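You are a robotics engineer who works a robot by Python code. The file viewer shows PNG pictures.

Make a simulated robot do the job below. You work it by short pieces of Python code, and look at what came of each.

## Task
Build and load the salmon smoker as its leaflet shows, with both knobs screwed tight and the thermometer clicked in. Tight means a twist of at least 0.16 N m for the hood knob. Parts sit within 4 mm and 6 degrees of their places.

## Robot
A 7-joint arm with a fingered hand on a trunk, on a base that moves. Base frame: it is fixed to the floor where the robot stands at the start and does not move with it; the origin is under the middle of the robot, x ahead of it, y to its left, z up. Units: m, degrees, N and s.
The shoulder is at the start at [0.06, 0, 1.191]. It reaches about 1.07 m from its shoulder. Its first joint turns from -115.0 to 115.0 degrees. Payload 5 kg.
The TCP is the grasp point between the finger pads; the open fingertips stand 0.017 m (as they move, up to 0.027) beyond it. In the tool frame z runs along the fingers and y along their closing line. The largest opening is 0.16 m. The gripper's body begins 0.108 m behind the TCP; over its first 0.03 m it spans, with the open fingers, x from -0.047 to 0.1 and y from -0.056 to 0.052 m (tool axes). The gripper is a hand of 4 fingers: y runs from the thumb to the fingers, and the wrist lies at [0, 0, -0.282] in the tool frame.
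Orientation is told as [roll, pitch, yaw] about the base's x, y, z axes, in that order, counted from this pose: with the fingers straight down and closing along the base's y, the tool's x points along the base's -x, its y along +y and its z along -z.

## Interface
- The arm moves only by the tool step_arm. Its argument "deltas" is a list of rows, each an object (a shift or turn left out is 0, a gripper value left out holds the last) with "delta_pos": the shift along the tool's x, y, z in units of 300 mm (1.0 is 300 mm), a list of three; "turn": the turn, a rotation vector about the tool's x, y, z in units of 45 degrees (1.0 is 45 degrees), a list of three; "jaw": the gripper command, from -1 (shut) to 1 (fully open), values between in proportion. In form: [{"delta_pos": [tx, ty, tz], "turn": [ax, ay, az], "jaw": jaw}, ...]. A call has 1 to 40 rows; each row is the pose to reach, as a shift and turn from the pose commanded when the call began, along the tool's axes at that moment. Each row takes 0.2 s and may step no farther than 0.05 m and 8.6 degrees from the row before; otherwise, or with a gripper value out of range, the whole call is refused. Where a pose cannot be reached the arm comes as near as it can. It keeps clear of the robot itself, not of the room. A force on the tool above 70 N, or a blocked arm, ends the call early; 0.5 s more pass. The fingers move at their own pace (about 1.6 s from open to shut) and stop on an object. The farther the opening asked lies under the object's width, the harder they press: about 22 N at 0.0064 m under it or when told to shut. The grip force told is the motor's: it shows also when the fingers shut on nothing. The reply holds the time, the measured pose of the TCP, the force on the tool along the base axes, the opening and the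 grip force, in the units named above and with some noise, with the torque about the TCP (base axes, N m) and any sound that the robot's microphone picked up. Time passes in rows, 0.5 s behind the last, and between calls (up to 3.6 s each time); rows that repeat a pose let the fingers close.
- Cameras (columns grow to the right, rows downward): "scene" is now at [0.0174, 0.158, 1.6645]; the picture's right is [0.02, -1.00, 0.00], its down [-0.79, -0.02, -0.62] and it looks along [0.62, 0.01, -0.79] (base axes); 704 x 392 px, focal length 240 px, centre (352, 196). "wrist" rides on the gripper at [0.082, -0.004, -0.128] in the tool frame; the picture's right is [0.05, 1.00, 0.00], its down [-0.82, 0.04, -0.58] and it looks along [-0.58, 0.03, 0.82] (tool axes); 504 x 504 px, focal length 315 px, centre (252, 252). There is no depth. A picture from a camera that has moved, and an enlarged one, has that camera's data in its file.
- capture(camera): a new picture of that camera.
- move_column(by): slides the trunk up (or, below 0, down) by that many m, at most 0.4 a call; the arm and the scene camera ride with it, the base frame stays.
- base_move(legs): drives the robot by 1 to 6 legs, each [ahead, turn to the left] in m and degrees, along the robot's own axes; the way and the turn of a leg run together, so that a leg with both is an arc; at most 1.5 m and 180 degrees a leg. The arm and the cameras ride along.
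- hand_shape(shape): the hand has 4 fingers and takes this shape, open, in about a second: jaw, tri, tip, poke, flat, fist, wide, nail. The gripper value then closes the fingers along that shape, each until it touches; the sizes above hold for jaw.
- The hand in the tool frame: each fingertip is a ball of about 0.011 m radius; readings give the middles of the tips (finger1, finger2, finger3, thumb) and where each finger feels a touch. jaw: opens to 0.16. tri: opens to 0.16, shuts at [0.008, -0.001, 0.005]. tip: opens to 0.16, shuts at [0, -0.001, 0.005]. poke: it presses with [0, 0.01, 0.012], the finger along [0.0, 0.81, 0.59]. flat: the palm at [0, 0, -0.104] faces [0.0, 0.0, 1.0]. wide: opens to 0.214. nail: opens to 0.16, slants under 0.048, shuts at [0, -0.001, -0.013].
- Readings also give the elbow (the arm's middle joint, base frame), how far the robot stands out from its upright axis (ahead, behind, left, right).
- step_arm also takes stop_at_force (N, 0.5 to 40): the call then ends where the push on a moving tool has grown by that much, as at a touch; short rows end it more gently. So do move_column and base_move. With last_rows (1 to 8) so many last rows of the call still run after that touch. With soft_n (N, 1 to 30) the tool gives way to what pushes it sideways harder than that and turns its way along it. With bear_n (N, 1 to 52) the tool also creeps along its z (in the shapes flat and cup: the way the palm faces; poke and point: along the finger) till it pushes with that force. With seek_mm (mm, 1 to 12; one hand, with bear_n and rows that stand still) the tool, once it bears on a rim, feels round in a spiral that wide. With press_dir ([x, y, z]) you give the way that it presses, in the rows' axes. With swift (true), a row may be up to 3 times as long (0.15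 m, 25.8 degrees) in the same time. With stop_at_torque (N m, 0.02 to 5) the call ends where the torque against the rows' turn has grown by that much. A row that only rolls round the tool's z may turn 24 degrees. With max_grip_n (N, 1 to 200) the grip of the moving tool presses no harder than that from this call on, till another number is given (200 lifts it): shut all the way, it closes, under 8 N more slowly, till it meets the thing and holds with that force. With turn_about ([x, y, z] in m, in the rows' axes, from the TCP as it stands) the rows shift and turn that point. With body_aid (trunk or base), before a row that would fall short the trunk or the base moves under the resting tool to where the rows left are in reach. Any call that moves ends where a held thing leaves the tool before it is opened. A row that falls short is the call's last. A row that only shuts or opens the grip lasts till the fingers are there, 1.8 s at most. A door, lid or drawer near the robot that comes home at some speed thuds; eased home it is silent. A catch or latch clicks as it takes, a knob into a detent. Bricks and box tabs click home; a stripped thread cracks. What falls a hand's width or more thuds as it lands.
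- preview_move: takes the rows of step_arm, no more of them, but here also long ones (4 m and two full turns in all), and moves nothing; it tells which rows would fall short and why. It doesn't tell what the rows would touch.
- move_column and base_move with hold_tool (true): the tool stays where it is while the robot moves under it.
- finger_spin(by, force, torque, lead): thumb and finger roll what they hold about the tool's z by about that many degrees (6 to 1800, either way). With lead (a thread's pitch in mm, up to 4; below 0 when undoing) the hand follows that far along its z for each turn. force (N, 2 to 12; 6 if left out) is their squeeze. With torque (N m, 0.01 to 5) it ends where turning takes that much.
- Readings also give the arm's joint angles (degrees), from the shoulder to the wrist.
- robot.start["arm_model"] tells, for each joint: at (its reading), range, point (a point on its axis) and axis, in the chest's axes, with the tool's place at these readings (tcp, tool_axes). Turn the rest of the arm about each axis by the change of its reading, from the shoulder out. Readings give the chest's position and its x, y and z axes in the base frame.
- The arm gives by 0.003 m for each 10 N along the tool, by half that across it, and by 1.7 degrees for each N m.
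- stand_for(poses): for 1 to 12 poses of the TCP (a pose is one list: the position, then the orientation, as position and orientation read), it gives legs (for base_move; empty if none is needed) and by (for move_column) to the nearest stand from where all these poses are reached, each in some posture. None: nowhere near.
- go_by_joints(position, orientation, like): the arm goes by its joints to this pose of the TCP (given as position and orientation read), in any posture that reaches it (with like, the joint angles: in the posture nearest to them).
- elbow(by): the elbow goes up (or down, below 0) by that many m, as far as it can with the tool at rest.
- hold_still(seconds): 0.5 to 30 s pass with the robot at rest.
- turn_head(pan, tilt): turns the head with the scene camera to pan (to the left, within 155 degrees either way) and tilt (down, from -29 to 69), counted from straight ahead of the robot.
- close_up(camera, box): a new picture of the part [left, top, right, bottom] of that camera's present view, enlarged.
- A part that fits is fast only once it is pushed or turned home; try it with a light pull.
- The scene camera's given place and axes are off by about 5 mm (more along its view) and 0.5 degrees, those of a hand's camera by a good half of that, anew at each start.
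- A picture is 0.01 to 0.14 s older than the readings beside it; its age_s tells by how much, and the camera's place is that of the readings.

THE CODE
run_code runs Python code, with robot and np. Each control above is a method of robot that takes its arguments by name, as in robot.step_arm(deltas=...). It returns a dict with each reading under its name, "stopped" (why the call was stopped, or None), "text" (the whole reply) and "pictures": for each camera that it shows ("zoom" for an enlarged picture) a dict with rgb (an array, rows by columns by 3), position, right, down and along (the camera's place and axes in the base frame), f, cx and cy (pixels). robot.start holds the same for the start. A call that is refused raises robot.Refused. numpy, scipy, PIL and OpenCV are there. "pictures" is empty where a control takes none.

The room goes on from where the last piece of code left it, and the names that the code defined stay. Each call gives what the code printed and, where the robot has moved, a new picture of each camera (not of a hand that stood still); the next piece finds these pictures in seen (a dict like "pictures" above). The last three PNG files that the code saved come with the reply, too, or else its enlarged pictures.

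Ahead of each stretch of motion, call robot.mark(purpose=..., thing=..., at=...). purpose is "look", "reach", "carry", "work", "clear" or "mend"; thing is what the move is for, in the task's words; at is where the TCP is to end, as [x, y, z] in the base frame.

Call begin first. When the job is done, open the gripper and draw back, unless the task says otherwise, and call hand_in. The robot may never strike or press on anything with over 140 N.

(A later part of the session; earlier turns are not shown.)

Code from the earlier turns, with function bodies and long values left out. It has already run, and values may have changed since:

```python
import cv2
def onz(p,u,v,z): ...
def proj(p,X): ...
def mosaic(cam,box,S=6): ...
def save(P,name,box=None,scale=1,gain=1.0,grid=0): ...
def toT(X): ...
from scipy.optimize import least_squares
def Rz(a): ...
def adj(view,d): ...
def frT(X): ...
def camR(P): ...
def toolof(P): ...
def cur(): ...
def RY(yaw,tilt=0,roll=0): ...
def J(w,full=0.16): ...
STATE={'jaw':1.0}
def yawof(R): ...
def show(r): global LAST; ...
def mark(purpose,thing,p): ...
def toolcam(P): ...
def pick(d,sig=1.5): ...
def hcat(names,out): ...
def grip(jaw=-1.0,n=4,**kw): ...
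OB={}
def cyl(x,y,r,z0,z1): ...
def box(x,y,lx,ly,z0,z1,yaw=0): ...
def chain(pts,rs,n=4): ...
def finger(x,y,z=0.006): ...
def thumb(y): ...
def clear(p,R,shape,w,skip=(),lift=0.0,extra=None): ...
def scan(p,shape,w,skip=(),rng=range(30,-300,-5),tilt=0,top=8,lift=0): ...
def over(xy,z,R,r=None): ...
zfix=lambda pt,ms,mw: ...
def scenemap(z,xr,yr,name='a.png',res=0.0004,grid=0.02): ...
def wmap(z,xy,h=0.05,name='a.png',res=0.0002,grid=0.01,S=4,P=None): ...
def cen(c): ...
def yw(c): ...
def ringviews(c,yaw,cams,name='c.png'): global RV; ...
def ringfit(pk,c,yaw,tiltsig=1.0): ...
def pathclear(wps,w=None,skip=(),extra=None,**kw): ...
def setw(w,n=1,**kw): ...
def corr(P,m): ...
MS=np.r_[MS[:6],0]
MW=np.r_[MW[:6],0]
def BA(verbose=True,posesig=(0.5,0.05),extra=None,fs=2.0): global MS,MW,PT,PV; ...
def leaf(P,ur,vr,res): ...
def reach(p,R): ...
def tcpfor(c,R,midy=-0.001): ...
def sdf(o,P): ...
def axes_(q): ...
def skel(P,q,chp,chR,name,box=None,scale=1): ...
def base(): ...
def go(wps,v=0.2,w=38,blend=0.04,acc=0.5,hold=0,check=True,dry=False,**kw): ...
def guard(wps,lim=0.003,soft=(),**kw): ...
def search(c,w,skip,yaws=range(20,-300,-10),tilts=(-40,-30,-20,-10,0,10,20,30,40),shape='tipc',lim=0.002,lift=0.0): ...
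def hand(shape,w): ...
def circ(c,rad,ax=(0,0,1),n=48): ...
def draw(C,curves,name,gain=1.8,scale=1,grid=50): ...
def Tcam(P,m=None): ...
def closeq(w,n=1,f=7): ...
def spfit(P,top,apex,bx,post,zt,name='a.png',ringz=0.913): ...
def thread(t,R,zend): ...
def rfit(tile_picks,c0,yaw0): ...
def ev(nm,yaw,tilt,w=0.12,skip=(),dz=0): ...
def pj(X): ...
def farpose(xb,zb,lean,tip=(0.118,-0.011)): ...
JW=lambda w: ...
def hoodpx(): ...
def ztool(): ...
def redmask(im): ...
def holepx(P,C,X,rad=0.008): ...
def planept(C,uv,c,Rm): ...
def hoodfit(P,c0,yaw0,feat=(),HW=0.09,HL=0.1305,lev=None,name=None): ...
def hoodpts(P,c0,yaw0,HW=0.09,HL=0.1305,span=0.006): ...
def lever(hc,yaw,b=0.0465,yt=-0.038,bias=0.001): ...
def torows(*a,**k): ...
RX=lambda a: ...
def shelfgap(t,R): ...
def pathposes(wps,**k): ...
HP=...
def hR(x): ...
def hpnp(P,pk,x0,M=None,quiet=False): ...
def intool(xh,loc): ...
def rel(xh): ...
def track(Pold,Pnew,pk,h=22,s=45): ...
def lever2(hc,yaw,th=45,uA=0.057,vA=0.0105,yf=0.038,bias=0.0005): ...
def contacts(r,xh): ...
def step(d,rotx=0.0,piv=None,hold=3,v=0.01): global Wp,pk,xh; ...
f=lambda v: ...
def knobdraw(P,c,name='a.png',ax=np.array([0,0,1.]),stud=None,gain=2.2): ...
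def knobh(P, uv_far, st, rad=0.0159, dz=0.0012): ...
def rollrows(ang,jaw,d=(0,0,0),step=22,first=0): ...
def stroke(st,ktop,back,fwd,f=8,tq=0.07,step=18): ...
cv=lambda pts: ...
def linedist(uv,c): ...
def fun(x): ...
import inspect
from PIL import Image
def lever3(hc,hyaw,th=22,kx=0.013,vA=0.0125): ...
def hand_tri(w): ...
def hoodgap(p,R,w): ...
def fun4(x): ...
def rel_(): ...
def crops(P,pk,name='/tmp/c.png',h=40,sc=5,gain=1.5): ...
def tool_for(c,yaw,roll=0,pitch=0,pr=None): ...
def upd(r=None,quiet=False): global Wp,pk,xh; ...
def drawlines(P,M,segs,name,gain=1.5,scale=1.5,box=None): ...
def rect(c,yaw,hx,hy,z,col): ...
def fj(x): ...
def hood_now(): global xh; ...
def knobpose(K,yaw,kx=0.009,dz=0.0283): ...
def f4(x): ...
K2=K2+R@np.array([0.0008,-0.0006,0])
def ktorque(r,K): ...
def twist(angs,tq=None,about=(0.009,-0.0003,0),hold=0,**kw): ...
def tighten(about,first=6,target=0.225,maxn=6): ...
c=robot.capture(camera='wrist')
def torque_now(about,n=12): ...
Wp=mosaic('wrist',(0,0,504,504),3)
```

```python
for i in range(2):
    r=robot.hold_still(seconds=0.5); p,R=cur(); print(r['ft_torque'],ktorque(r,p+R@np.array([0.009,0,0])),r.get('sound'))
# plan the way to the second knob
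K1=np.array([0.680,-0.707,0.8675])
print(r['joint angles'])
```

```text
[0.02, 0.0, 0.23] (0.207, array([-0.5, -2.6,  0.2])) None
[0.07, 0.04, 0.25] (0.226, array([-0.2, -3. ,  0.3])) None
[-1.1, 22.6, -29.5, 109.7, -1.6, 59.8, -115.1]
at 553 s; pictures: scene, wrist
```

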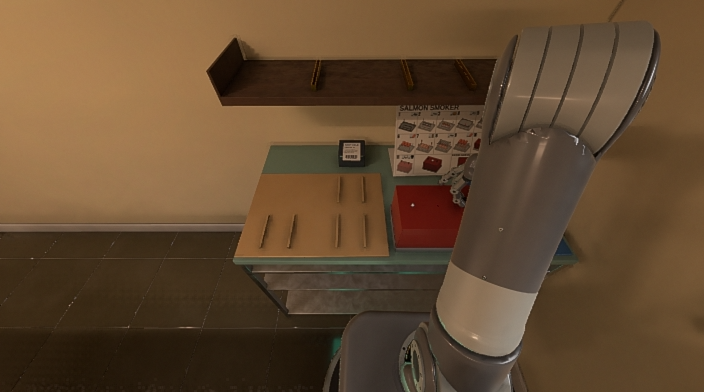

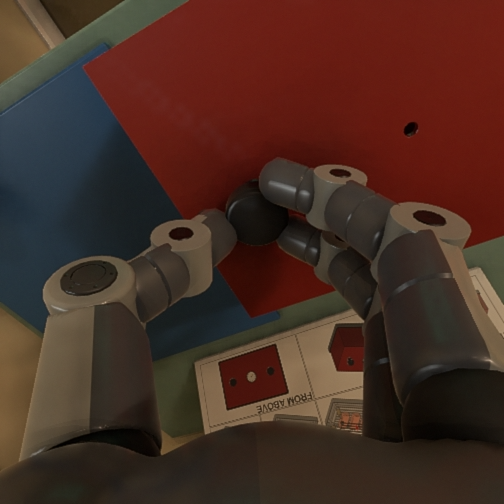

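```python
for k in list(OB):
    if k not in ('knob1','thermo','panL','panR','panF','panB','shelf','wall','leaf'): OB.pop(k)
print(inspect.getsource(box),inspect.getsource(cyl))
hc=np.array([0.6045,-0.3500,1.0100])
OB['hood']=('b',hc[0],hc[1],0.09,0.1305,0.865,1.0104,0)
OB['knob2']=('c',K2[0],K2[1],0.016,1.01,1.0395); OB['stud1']=('c',hc[0],hc[1]+0.085,0.003,1.01,1.023)
tk1=np.array([0.6805,-0.707,0.8975]); Rk1=RY(-28)
p,R=cur()
wps=[(p+[0,-0.004,0.036],R,J(0.10)),(np.array([0.665,-0.68,1.06]),Rk1,J(0.07)),(tk1+[0,0,0.036],Rk1,J(0.056))]
STATE['shape']='tip'; STATE['jaw']=1.0
print(pathclear(wps,blend=0.05)); STATE['aim']=None
go(wps,dry=True)
mark('clear','right hood knob',p+[0,0,0.036])
r=robot.hand_shape(shape='tip'); STATE.update(shape='tip',jaw=1.0,full=0.16,aim=None); show(r)
mark('reach','left hood knob',tk1)
r=go(wps,v=0.18,blend=[0.02,0.06],hold=1)
Wp=mosaic('wrist',(0,0,504,504),3)
knobdraw(Wp,np.array([0.6805,-0.707,0.8967]),name='/tmp/a.png')
im=np.array(Image.open('/tmp/a.png')); Image.fromarray(im[550:1250,800:1550]).save('/tmp/a.png')
```

```text
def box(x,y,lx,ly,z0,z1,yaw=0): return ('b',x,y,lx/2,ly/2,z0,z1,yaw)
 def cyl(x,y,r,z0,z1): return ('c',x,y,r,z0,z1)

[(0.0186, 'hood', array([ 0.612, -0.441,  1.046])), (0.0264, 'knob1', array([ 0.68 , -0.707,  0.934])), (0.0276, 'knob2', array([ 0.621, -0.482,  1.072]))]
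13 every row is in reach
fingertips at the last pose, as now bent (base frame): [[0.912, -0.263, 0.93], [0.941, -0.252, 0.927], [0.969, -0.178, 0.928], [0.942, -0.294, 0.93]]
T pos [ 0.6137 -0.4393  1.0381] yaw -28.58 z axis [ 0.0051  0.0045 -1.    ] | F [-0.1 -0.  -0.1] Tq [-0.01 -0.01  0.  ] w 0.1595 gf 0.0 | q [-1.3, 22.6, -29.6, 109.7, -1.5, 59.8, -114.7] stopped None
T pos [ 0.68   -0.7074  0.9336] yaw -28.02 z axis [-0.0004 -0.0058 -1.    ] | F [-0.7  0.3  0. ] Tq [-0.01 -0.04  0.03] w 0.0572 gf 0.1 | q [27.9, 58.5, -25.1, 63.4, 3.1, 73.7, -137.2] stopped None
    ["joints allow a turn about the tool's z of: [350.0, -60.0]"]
at 557 s; pictures: scene, wrist, a.png
```

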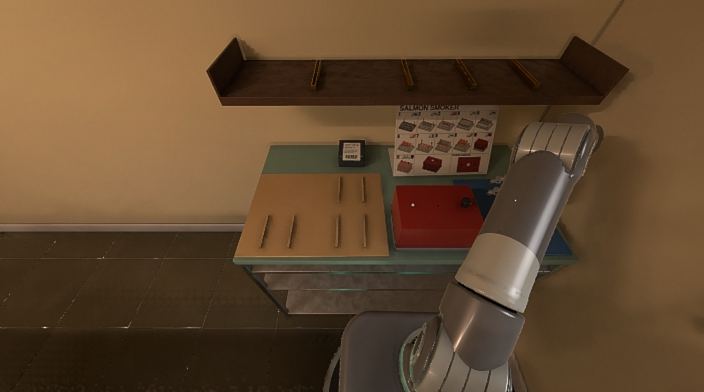

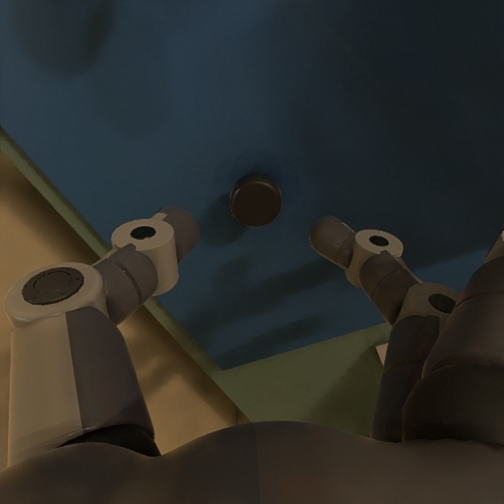

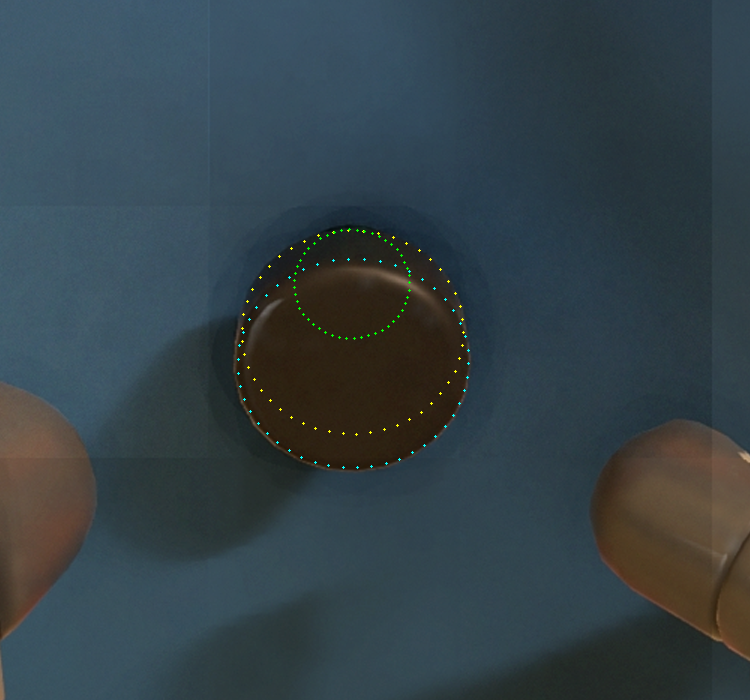

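```python
Sp=mosaic('scene',(385,178,502,256),6); drawlines(Sp,MS,[],'/tmp/s.png',scale=2)
tk1=tcpfor([0.6805,-0.707,0.8967-0.0058],Rk1); print(tk1)
STATE['aim']=None
r=go([(tk1,Rk1,J(0.044))],v=0.06,hold=1); print(cur()[0]-tk1)
r=grip(J(0.02),n=2,max_grip_n=10); print(r.get('touch'))
Wp=mosaic('wrist',(150,130,360,300),3)
knobdraw(Wp,np.array([0.6805,-0.707,0.8967]),name='/tmp/a.png')
```

```text
[ 0.681  -0.7061  0.8959]
T pos [ 0.6805 -0.7062  0.8976] yaw -28.10 z axis [-0.0013  0.0042 -1.    ] | F [-0.4  0.3  0.8] Tq [-0.01 -0.    0.01] w 0.0433 gf 0.1 | q [28.8, 61.7, -23.7, 62.7, 4.4, 71.0, -136.3] stopped None
    ["joints allow a turn about the tool's z of: [350.0, -60.0]"]
[-0.0005 -0.0001  0.0017]
T pos [ 0.6804 -0.7062  0.8977] yaw -28.09 z axis [-0.001   0.0036 -1.    ] | F [-0.5  0.3 -0.2] Tq [0.02 0.01 0.  ] w 0.0267 gf 10.3 | q [28.8, 61.7, -23.7, 62.8, 4.4, 70.9, -136.3] stopped None
    ['mean force: [0.19, 0.09, -0.15]', 'touch: [-, [0.0001, 0.0154, 0.007], -, [-0.0004, -0.0159, 0.0047]]', "joints allow a turn about the tool's z of: [350.0, -60.0]"]
[[0.0299, 0.1081, -0.0018], [-0.0002, 0.0232, 0.0056], [-0.0305, 0.1075, -0.003], [-0.0005, -0.0255, 0.0035]]
[None, [0.0001, 0.0154, 0.007], None, [-0.0004, -0.0159, 0.0047]]
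at 561 s; pictures: scene, wrist, s.png, a.png
```

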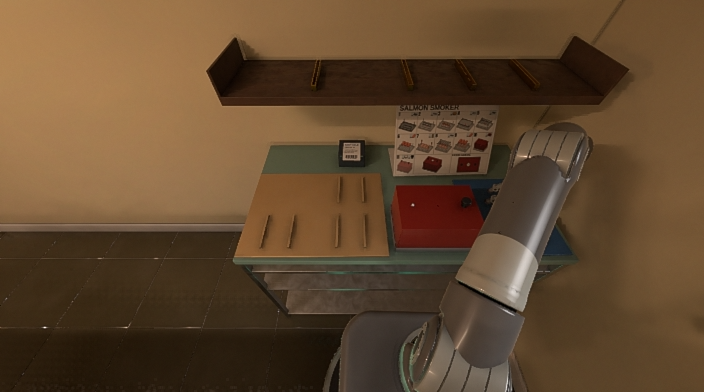

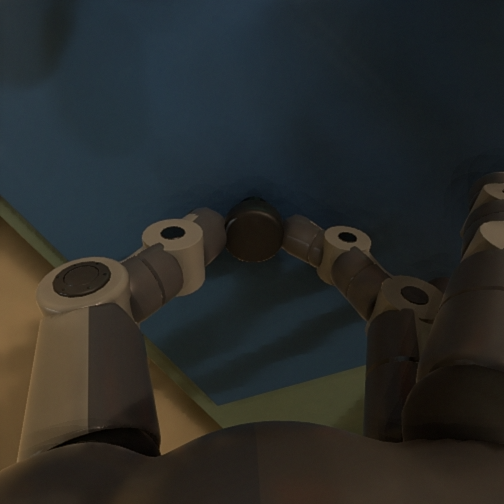

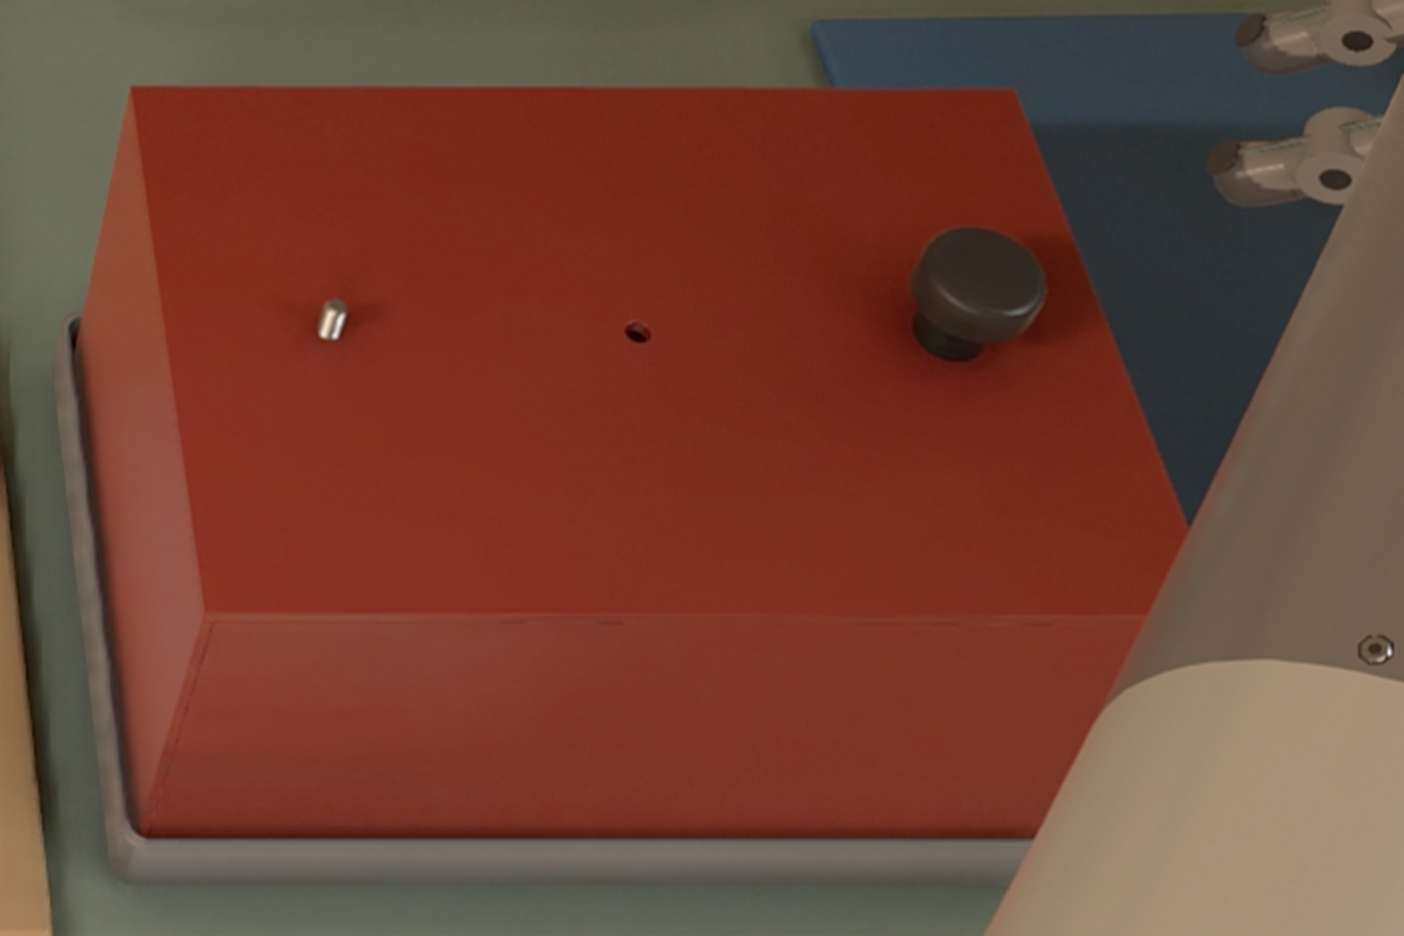

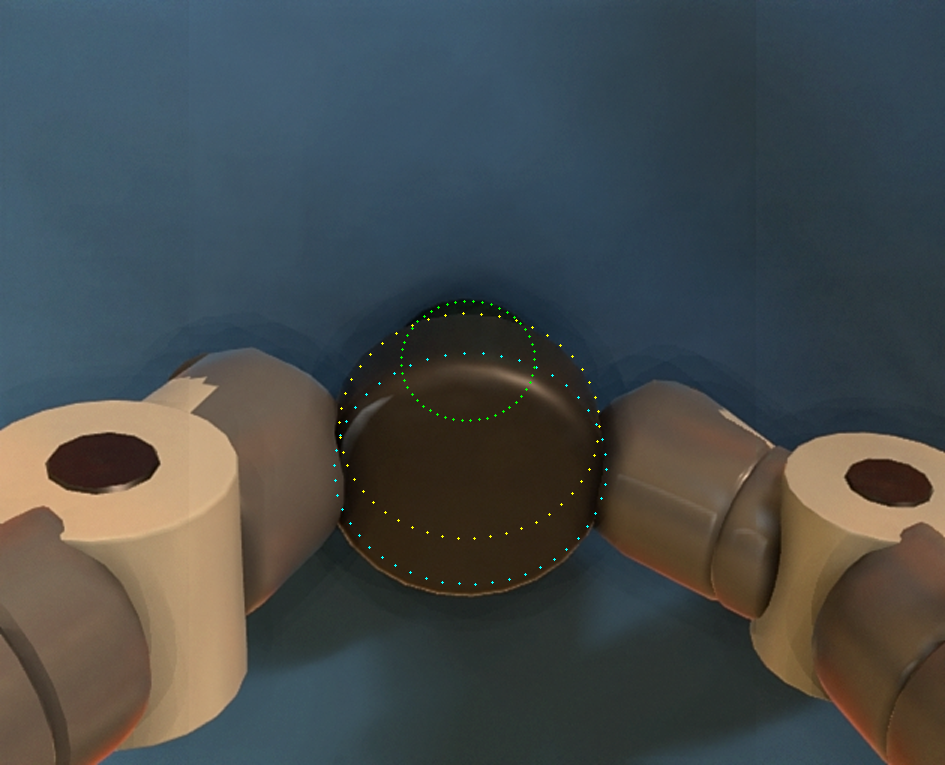

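```python
CS=corr(Sp,MS)
spk={k:np.array(v)/2 for k,v in {'BL':(131,87),'BR':(1016,90),'FL':(205,613),'hole':(637,332)}.items()}
def f4(x): return np.concatenate([np.array(proj(CS,frT(np.r_[x[:2],1.0104]+Rz(x[2])@np.array(HP[k]))))[:2]-uv for k,uv in spk.items()])
s=least_squares(f4,[0.606,-0.35,0],x_scale=[1e-3,1e-3,1]); print(s.x.round(4),s.fun.round(1))
hc=np.array([s.x[0]-0.0018,s.x[1]+0.001,1.0102]); hyaw=s.x[2]; st=hc+Rz(hyaw)@np.array([0,0.085,0]); print(hc,st)
p,R=cur()
KT=np.array([-0.0003,-0.0008,0.0298])   # knob foot in the tool frame
Rs=RY(35); ts=st+[0,0,0.025]-Rs@KT
wps=[(p+[0,0,0.06],R),(np.array([0.665,-0.66,1.10]),RY(-25)),(np.array([0.61,-0.33,1.10]),RY(20)),(ts,Rs)]
OB.pop('knob1',None)
ex=np.array([[0,0,0.02,0.011]])
print(pathclear(wps,w=0.027,extra=ex,blend=0.05)); STATE['aim']=None
go(wps,dry=True)
mark('carry','left hood knob',st+[0,0,0.035])
r=go(wps,v=0.2,blend=[0.03,0.06,0.04],hold=2); print(r['fingertips'])
Wp=mosaic('wrist',(0,0,504,504),3)
p,R=cur(); knobdraw(Wp,p+R@np.array([KT[0],KT[1],KT[2]-0.029]),name='/tmp/a.png',stud=st)
im=np.array(Image.open('/tmp/a.png')); Image.fromarray(im[600:1300,800:1550]).save('/tmp/a.png'); save(Wp,'/tmp/w.png',gain=1.4)
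```

```text
[ 0.6046 -0.3501 -0.4957] [-0.8 -0.7  0.5 -0.8 -0.6  0.5  0.9  0.5]
[ 0.6028 -0.3491  1.0102] [ 0.6035 -0.2641  1.0102]
[(0.011, 'stud1', array([ 0.603, -0.264,  1.065])), (0.0302, 'knob2', array([ 0.627, -0.43 ,  1.1  ])), (0.045, 'hood', array([ 0.607, -0.305,  1.086]))]
18 every row is in reach
fingertips at the last pose, as now bent (base frame): [[0.542, 0.091, 1.064], [0.632, 0.083, 1.057], [0.568, 0.145, 1.065], [0.676, 0.062, 1.059]]
T pos [ 0.5998 -0.2644  1.0628] yaw 34.92 z axis [-0.0052 -0.0044 -1.    ] | F [-0.5  0.2 -1.2] Tq [-0.05  0.02  0.  ] w 0.0267 gf 9.8 | q [-6.7, 11.3, -10.4, 118.3, -13.7, 59.5, -147.6] stopped None
    ['mean force: [-0.04, 0.23, 0.21]', 'touch: [-, [0.0006, 0.015, 0.0072], -, [-0.0004, -0.0161, 0.0047]]', "joints allow a turn about the tool's z of: [360.0, -20.0]"]
[[0.0298, 0.1009, 0.003], [-0.0002, 0.0232, 0.0056], [-0.0296, 0.0947, 0.0045], [-0.0005, -0.0255, 0.0035]]
at 565 s; pictures: scene, wrist, a.png, w.png
```

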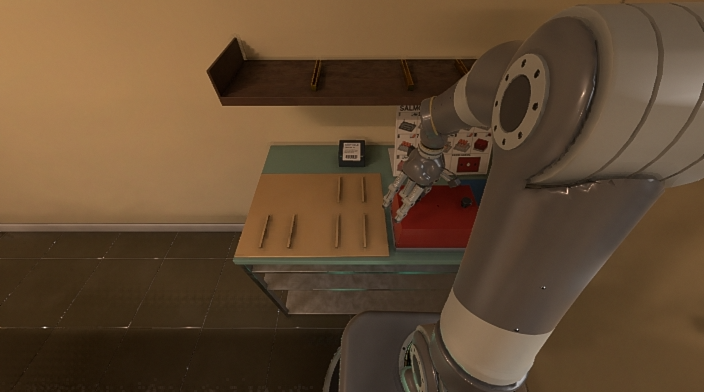

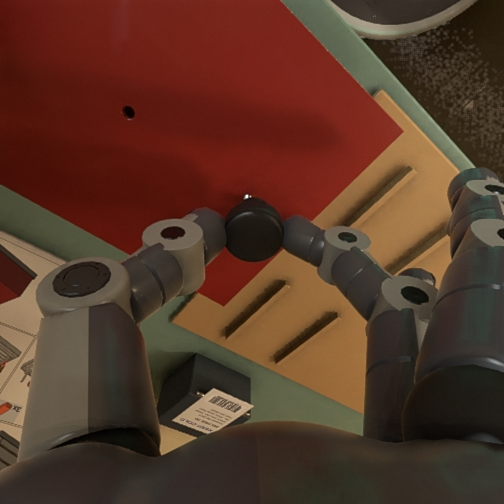

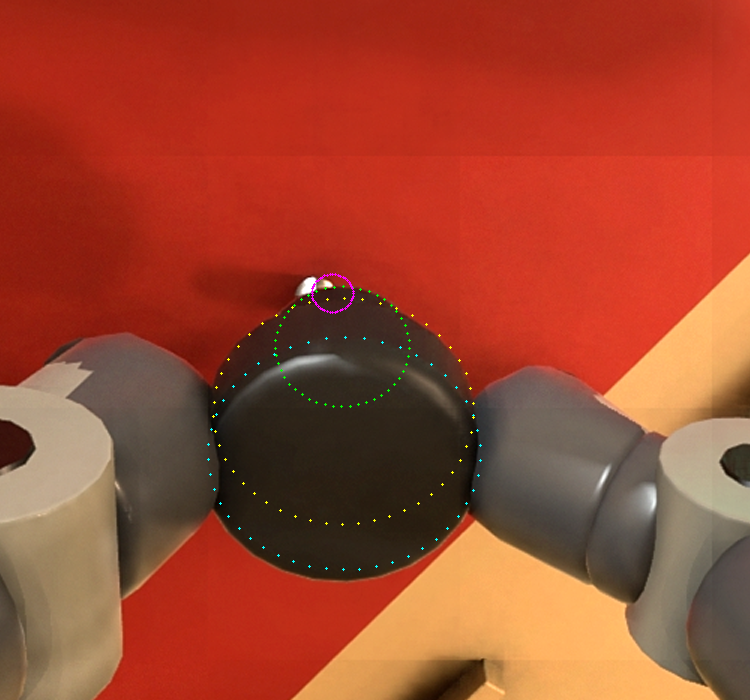

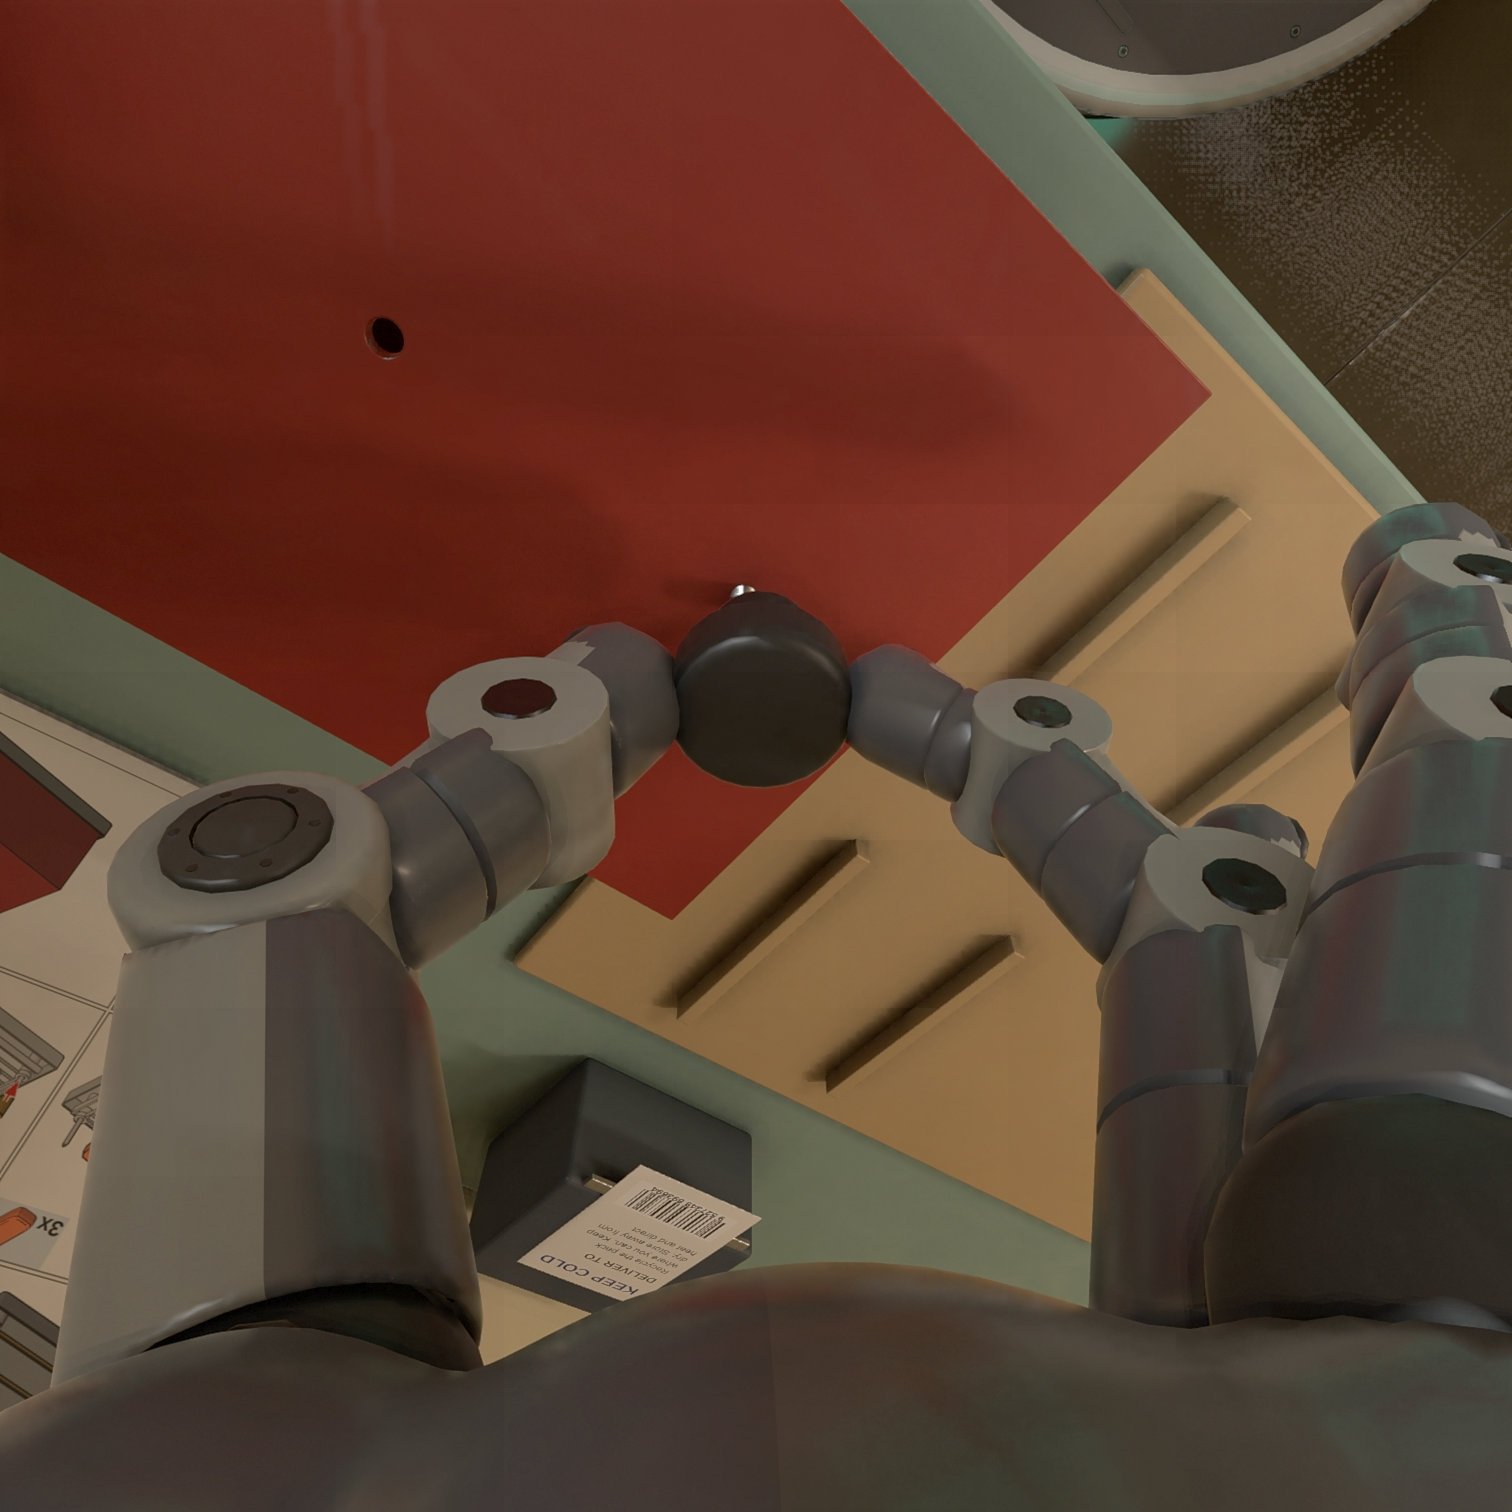

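```python
CW=corr(Wp,MW)
pk2={'FL':(1212,393),'BL':(672,920),'hole':(385,337)}
def f4(x): return np.concatenate([np.array(proj(CW,frT(x[:3]+Rz(x[3])@np.array(HP[k]))))[:2]-uv for k,uv in pk2.items()])
s=least_squares(f4,np.r_[hc,hyaw],x_scale=[1e-3]*3+[1]); print(s.x.round(4),s.fun.round(1))
hc=s.x[:3].copy(); hyaw=s.x[3]; st=hc+Rz(hyaw)@np.array([0,0.085,0]); print('stud',st.round(4))
p,R=cur()
Z=mosaic('wrist',(212,182,296,266),6)
def kd(top,ax,name):
    C=corr(Z,MW); im=cv2.resize(np.clip(255*(Z['rgb']/255.)**(1/2.2),0,255).astype(np.uint8),None,fx=2,fy=2,interpolation=cv2.INTER_CUBIC)
    p,R=cur(); c=p+R@np.array(top); a=R@np.array(ax); a=a/np.linalg.norm(a); e1=np.cross(a,R[:,1]); e1/=np.linalg.norm(e1); e2=np.cross(a,e1)
    def ring(c,rad,col,e1=e1,e2=e2):
        for t in np.linspace(0,2*np.pi,60,endpoint=False):
            u=np.array(proj(C,frT(c+rad*(np.cos(t)*e1+np.sin(t)*e2))))[:2]*2; cv2.circle(im,(int(round(u[0])),int(round(u[1]))),1,col,-1)
    ring(c+a*0.0012,0.0157,(0,255,255)); ring(c+a*0.011,0.0157,(255,255,0)); ring(c+a*0.029,0.0092,(0,255,0)); ring(st,0.003,(255,0,255),np.array([1,0,0]),np.array([0,1,0]))
    Image.fromarray(im).save(name)
kd([-0.0015,-0.0008,0.0008],[0.035,0,1],'/tmp/a.png')
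```

```text
[ 0.6046 -0.3511  1.0095 -0.522 ] [-0.   0.7  1.  -0.6 -0.7 -0.3]
stud [ 0.6053 -0.2661  1.0095]
at 565 s; pictures: a.png
```

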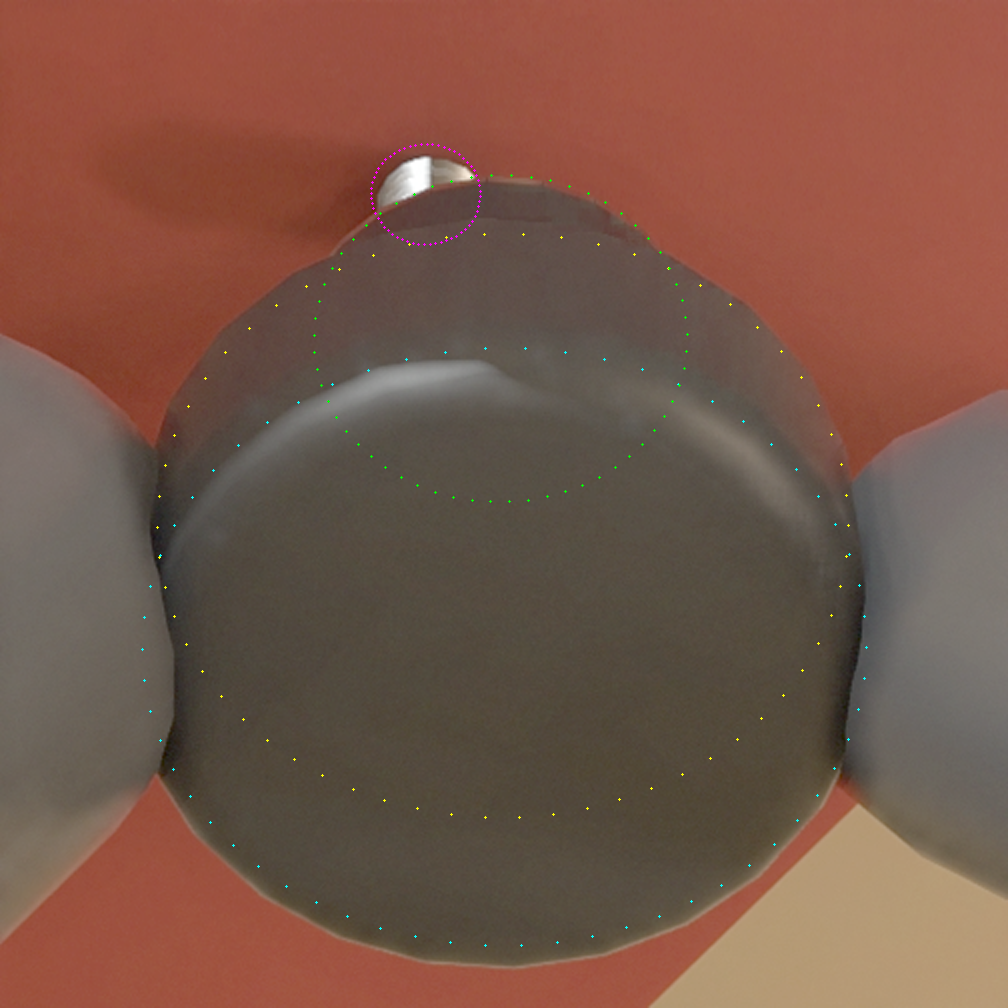

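```python
CZ=corr(Z,MW); p,R=cur()
def pj_(q): return np.array(proj(CZ,frT(p+R@np.array(q))))[:2]*2
def fk_(x): return [pj_([x[0]-0.0157,x[1],x[2]+0.001])[1]-967, pj_([x[0]+0.0158,x[1],x[2]+0.0118])[1]-217, pj_([x[0],x[1],x[2]+0.001])[0]-503, (pj_([x[0]+0.0098,x[1],x[2]+0.029])[1]-178)*0.5]
s=least_squares(fk_,[0,0,0],x_scale=1e-3); print('knob top in tool',s.x.round(4),s.fun.round(1))
KT=s.x+[0,0,0.029]
sb=toT(onz(CZ,430/2,157/2,st[2])); cp=toT(np.array(CZ['position'])); dv=(sb-cp)[:2]; sb[:2]+=0.003*dv/np.linalg.norm(dv); print('stud from its foot',sb.round(4),'from corners',st.round(4))
print('foot now',(p+R@KT).round(4), R[:,2])
```

```text
knob top in tool [ 0.0006 -0.001  -0.0028] [-0.1  1.4  0.  -2.9]
stud from its foot [ 0.6058 -0.2655  1.0095] from corners [ 0.6053 -0.2661  1.0095]
foot now [ 0.5997 -0.2657  1.0367] [-0.0052 -0.0044 -1.    ]
at 565 s; pictures: none, as the robot has not moved
```

```python
st=np.array([0.6056,-0.2658,1.0097]); KT=np.array([-0.0003,-0.001,0.029])
Rs=RY(35); STATE['aim']=None
r=go([(st+[0,0,0.0155]-Rs@KT,Rs)],v=0.03,hold=2)
p,R=cur(); e=p+R@KT-st; print('foot rel stud',e.round(4))
STATE['aim']=None
r=go([(st+[0,0,0.0125]-Rs@KT,Rs),(st+[0,0,0.002]-Rs@KT,Rs)],v=0.01,acc=0.2,blend=0.001,hold=1,stop_at_force=2.5)
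p,R=cur(); e=p+R@KT-st; print('foot rel stud',e.round(4))
Z=mosaic('wrist',(212,182,296,266),6); kd(KT-[0,0,0.029],[0,0,1],'/tmp/a.png')
```

```text
T pos [ 0.605  -0.264   1.0534] yaw 34.90 z axis [ 0.0027 -0.0014 -1.    ] | F [ 0.   0.  -0.5] Tq [-0.02 -0.01  0.  ] w 0.0267 gf 10.3 | q [-6.5, 12.6, -10.3, 118.3, -12.7, 57.5, -147.2] stopped None
    ['mean force: [0.24, -0.17, 0.43]', 'touch: [-, [0.0001, 0.0152, 0.0067], -, [0.0002, -0.0163, 0.0046]]', "joints allow a turn about the tool's z of: [360.0, -30.0]"]
foot rel stud [0.0003 0.0011 0.0147]
T pos [ 0.6037 -0.2638  1.0416] yaw 35.50 z axis [ 0.002  0.007 -1.   ] | F [-0.8  1.3  0.4] Tq [0.01 0.04 0.01] w 0.0261 gf 9.8 | q [-5.8, 13.8, -10.0, 118.7, -11.2, 55.6, -148.2] stopped None
    ['touch: [-, [0.0001, 0.0149, 0.007], -, [0.0, -0.0156, 0.005]]', "joints allow a turn about the tool's z of: [360.0, -30.0]"]
foot rel stud [-0.001   0.0016  0.0029]
at 568 s; pictures: scene, wrist, a.png
```

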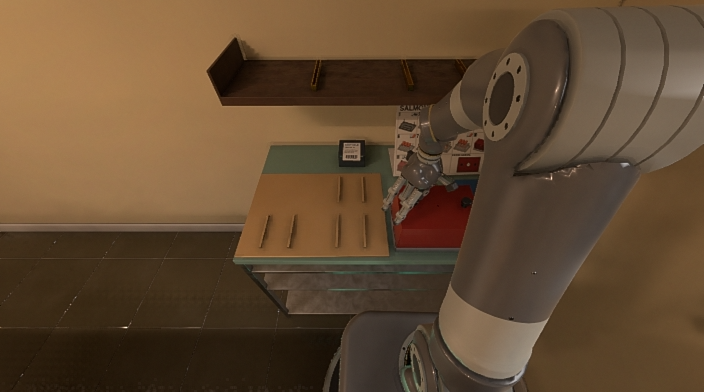

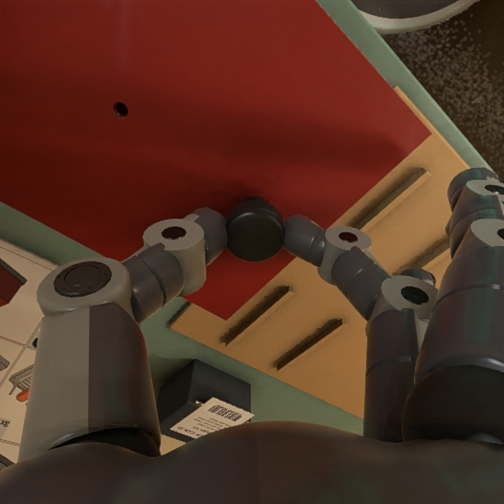

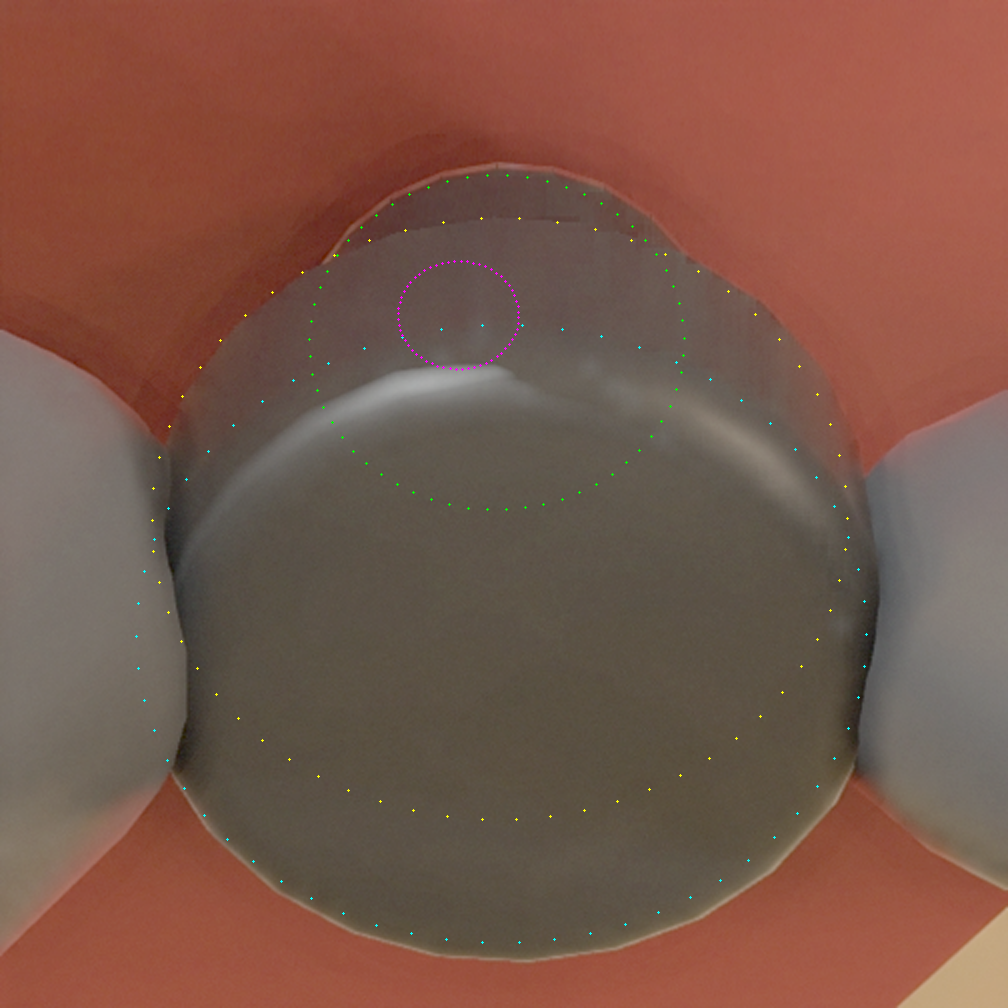

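```python
p,R=cur(); STATE['aim']=None
r=go([(p+[0.0006,-0.001,-0.006],RY(35.3))],v=0.006,w=3,acc=0.2,hold=1,stop_at_force=2.0)
p,R=cur(); e=p+R@KT-st; print('foot rel stud',e.round(4))
Wp=mosaic('wrist',(0,0,504,504),3); save(Wp,'/tmp/w.png',gain=1.4)
Z=mosaic('wrist',(212,182,296,266),6); kd(KT-[0,0,0.029],[0,0,1],'/tmp/a.png')
```

```text
T pos [ 0.6039 -0.2638  1.0409] yaw 35.41 z axis [ 0.0021  0.0077 -1.    ] | F [ 0.4  1.1 -0.9] Tq [0.01 0.02 0.  ] w 0.0259 gf 10.0 | q [-5.8, 13.8, -10.0, 118.9, -11.1, 55.4, -148.2] stopped stopped in row 4: the force on the tool changed by as much as was asked; the commanded pose now lies on the row's line, as far along as the tool got
    ['touch: [-, [0.0, 0.0152, 0.0072], -, [-0.0004, -0.0149, 0.0048]]', "joints allow a turn about the tool's z of: [360.0, -30.0]", "stopped in row 4: the force on the tool changed by as much as was asked; the commanded pose now lies on the row's line, as far along as the tool got"]
foot rel stud [-0.0008  0.0016  0.0022]
at 570 s; pictures: scene, wrist, w.png, a.png
```

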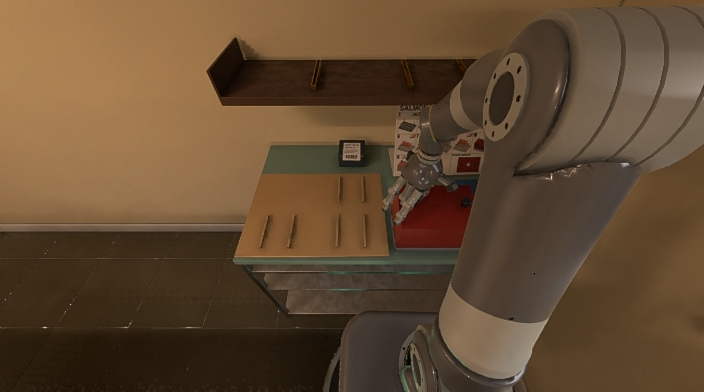

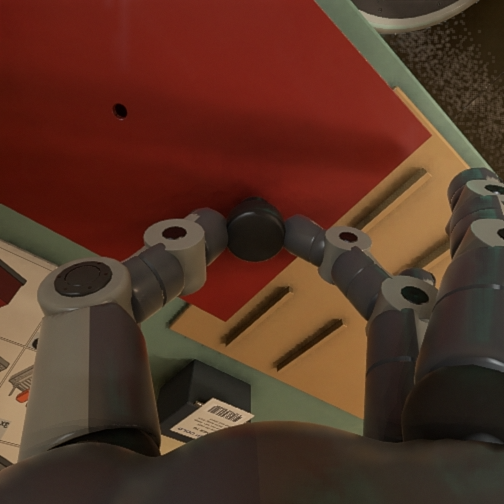

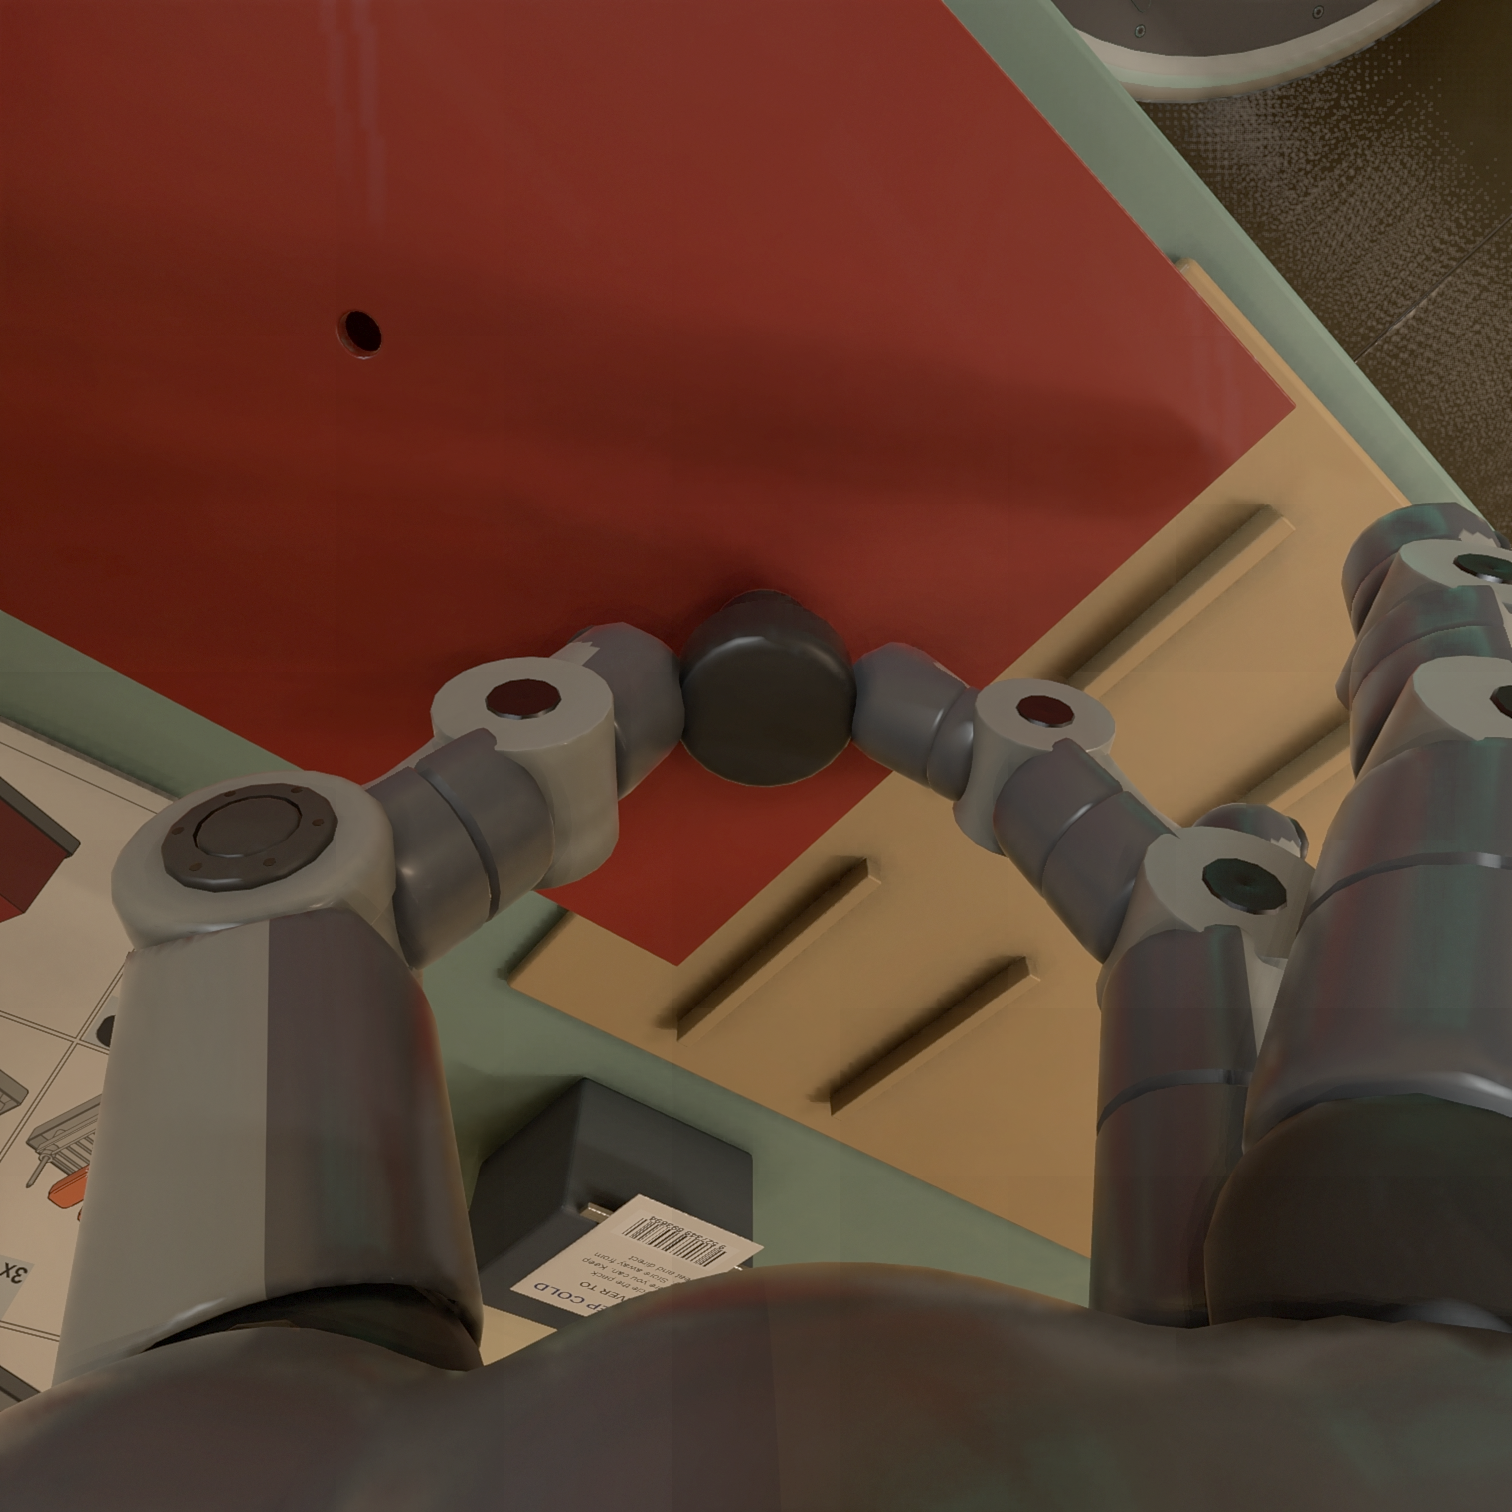

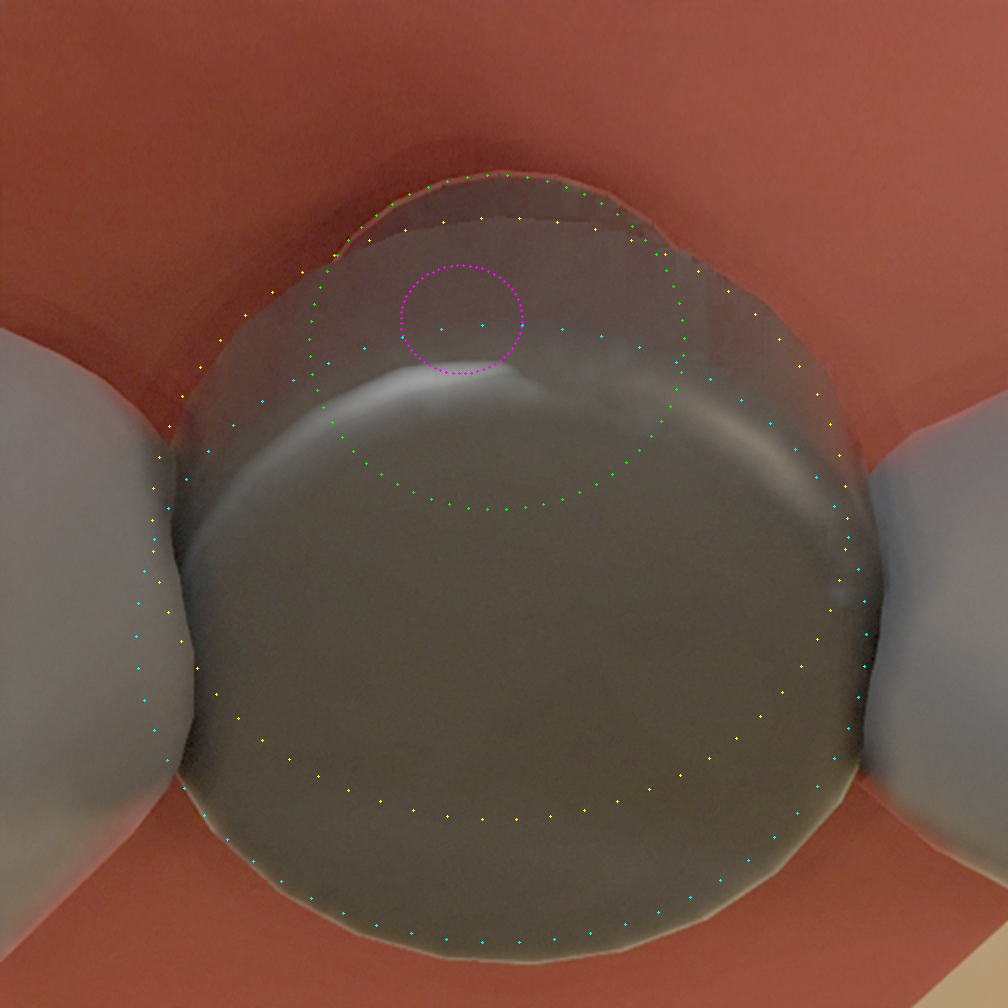

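```python
def hood4(P,pk2):
    global hc,hyaw,st
    CW=corr(P,MW)
    def f4(x): return np.concatenate([np.array(proj(CW,frT(x[:3]+Rz(x[3])@np.array(HP[k]))))[:2]-uv for k,uv in pk2.items()])
    s=least_squares(f4,np.r_[hc,hyaw],x_scale=[1e-3]*3+[1]); print('hood',s.x.round(4),s.fun.round(1))
    hc=s.x[:3].copy(); hyaw=s.x[3]; st=hc+Rz(hyaw)@np.array([0,0.085,0])
pk2={'FL':(1296,406),'BL':(677,966),'hole':(359.5,334)}
hood4(Wp,pk2); p,R=cur()
print('stud',st.round(4),'in tool',(R.T@(st-p)).round(4),'knob top above hood',knobh(Wp,(766,786),st))
crops(Wp,pk2)
```

```text
hood [ 0.6029 -0.3497  1.0102 -0.6019] [-0.2  0.6  1.1 -0.2 -0.5 -0.5]
stud [ 0.6038 -0.2647  1.0102] in tool [ 0.0008 -0.0008  0.0308] knob top above hood 0.03319999999999901
at 570 s; pictures: c.png
```

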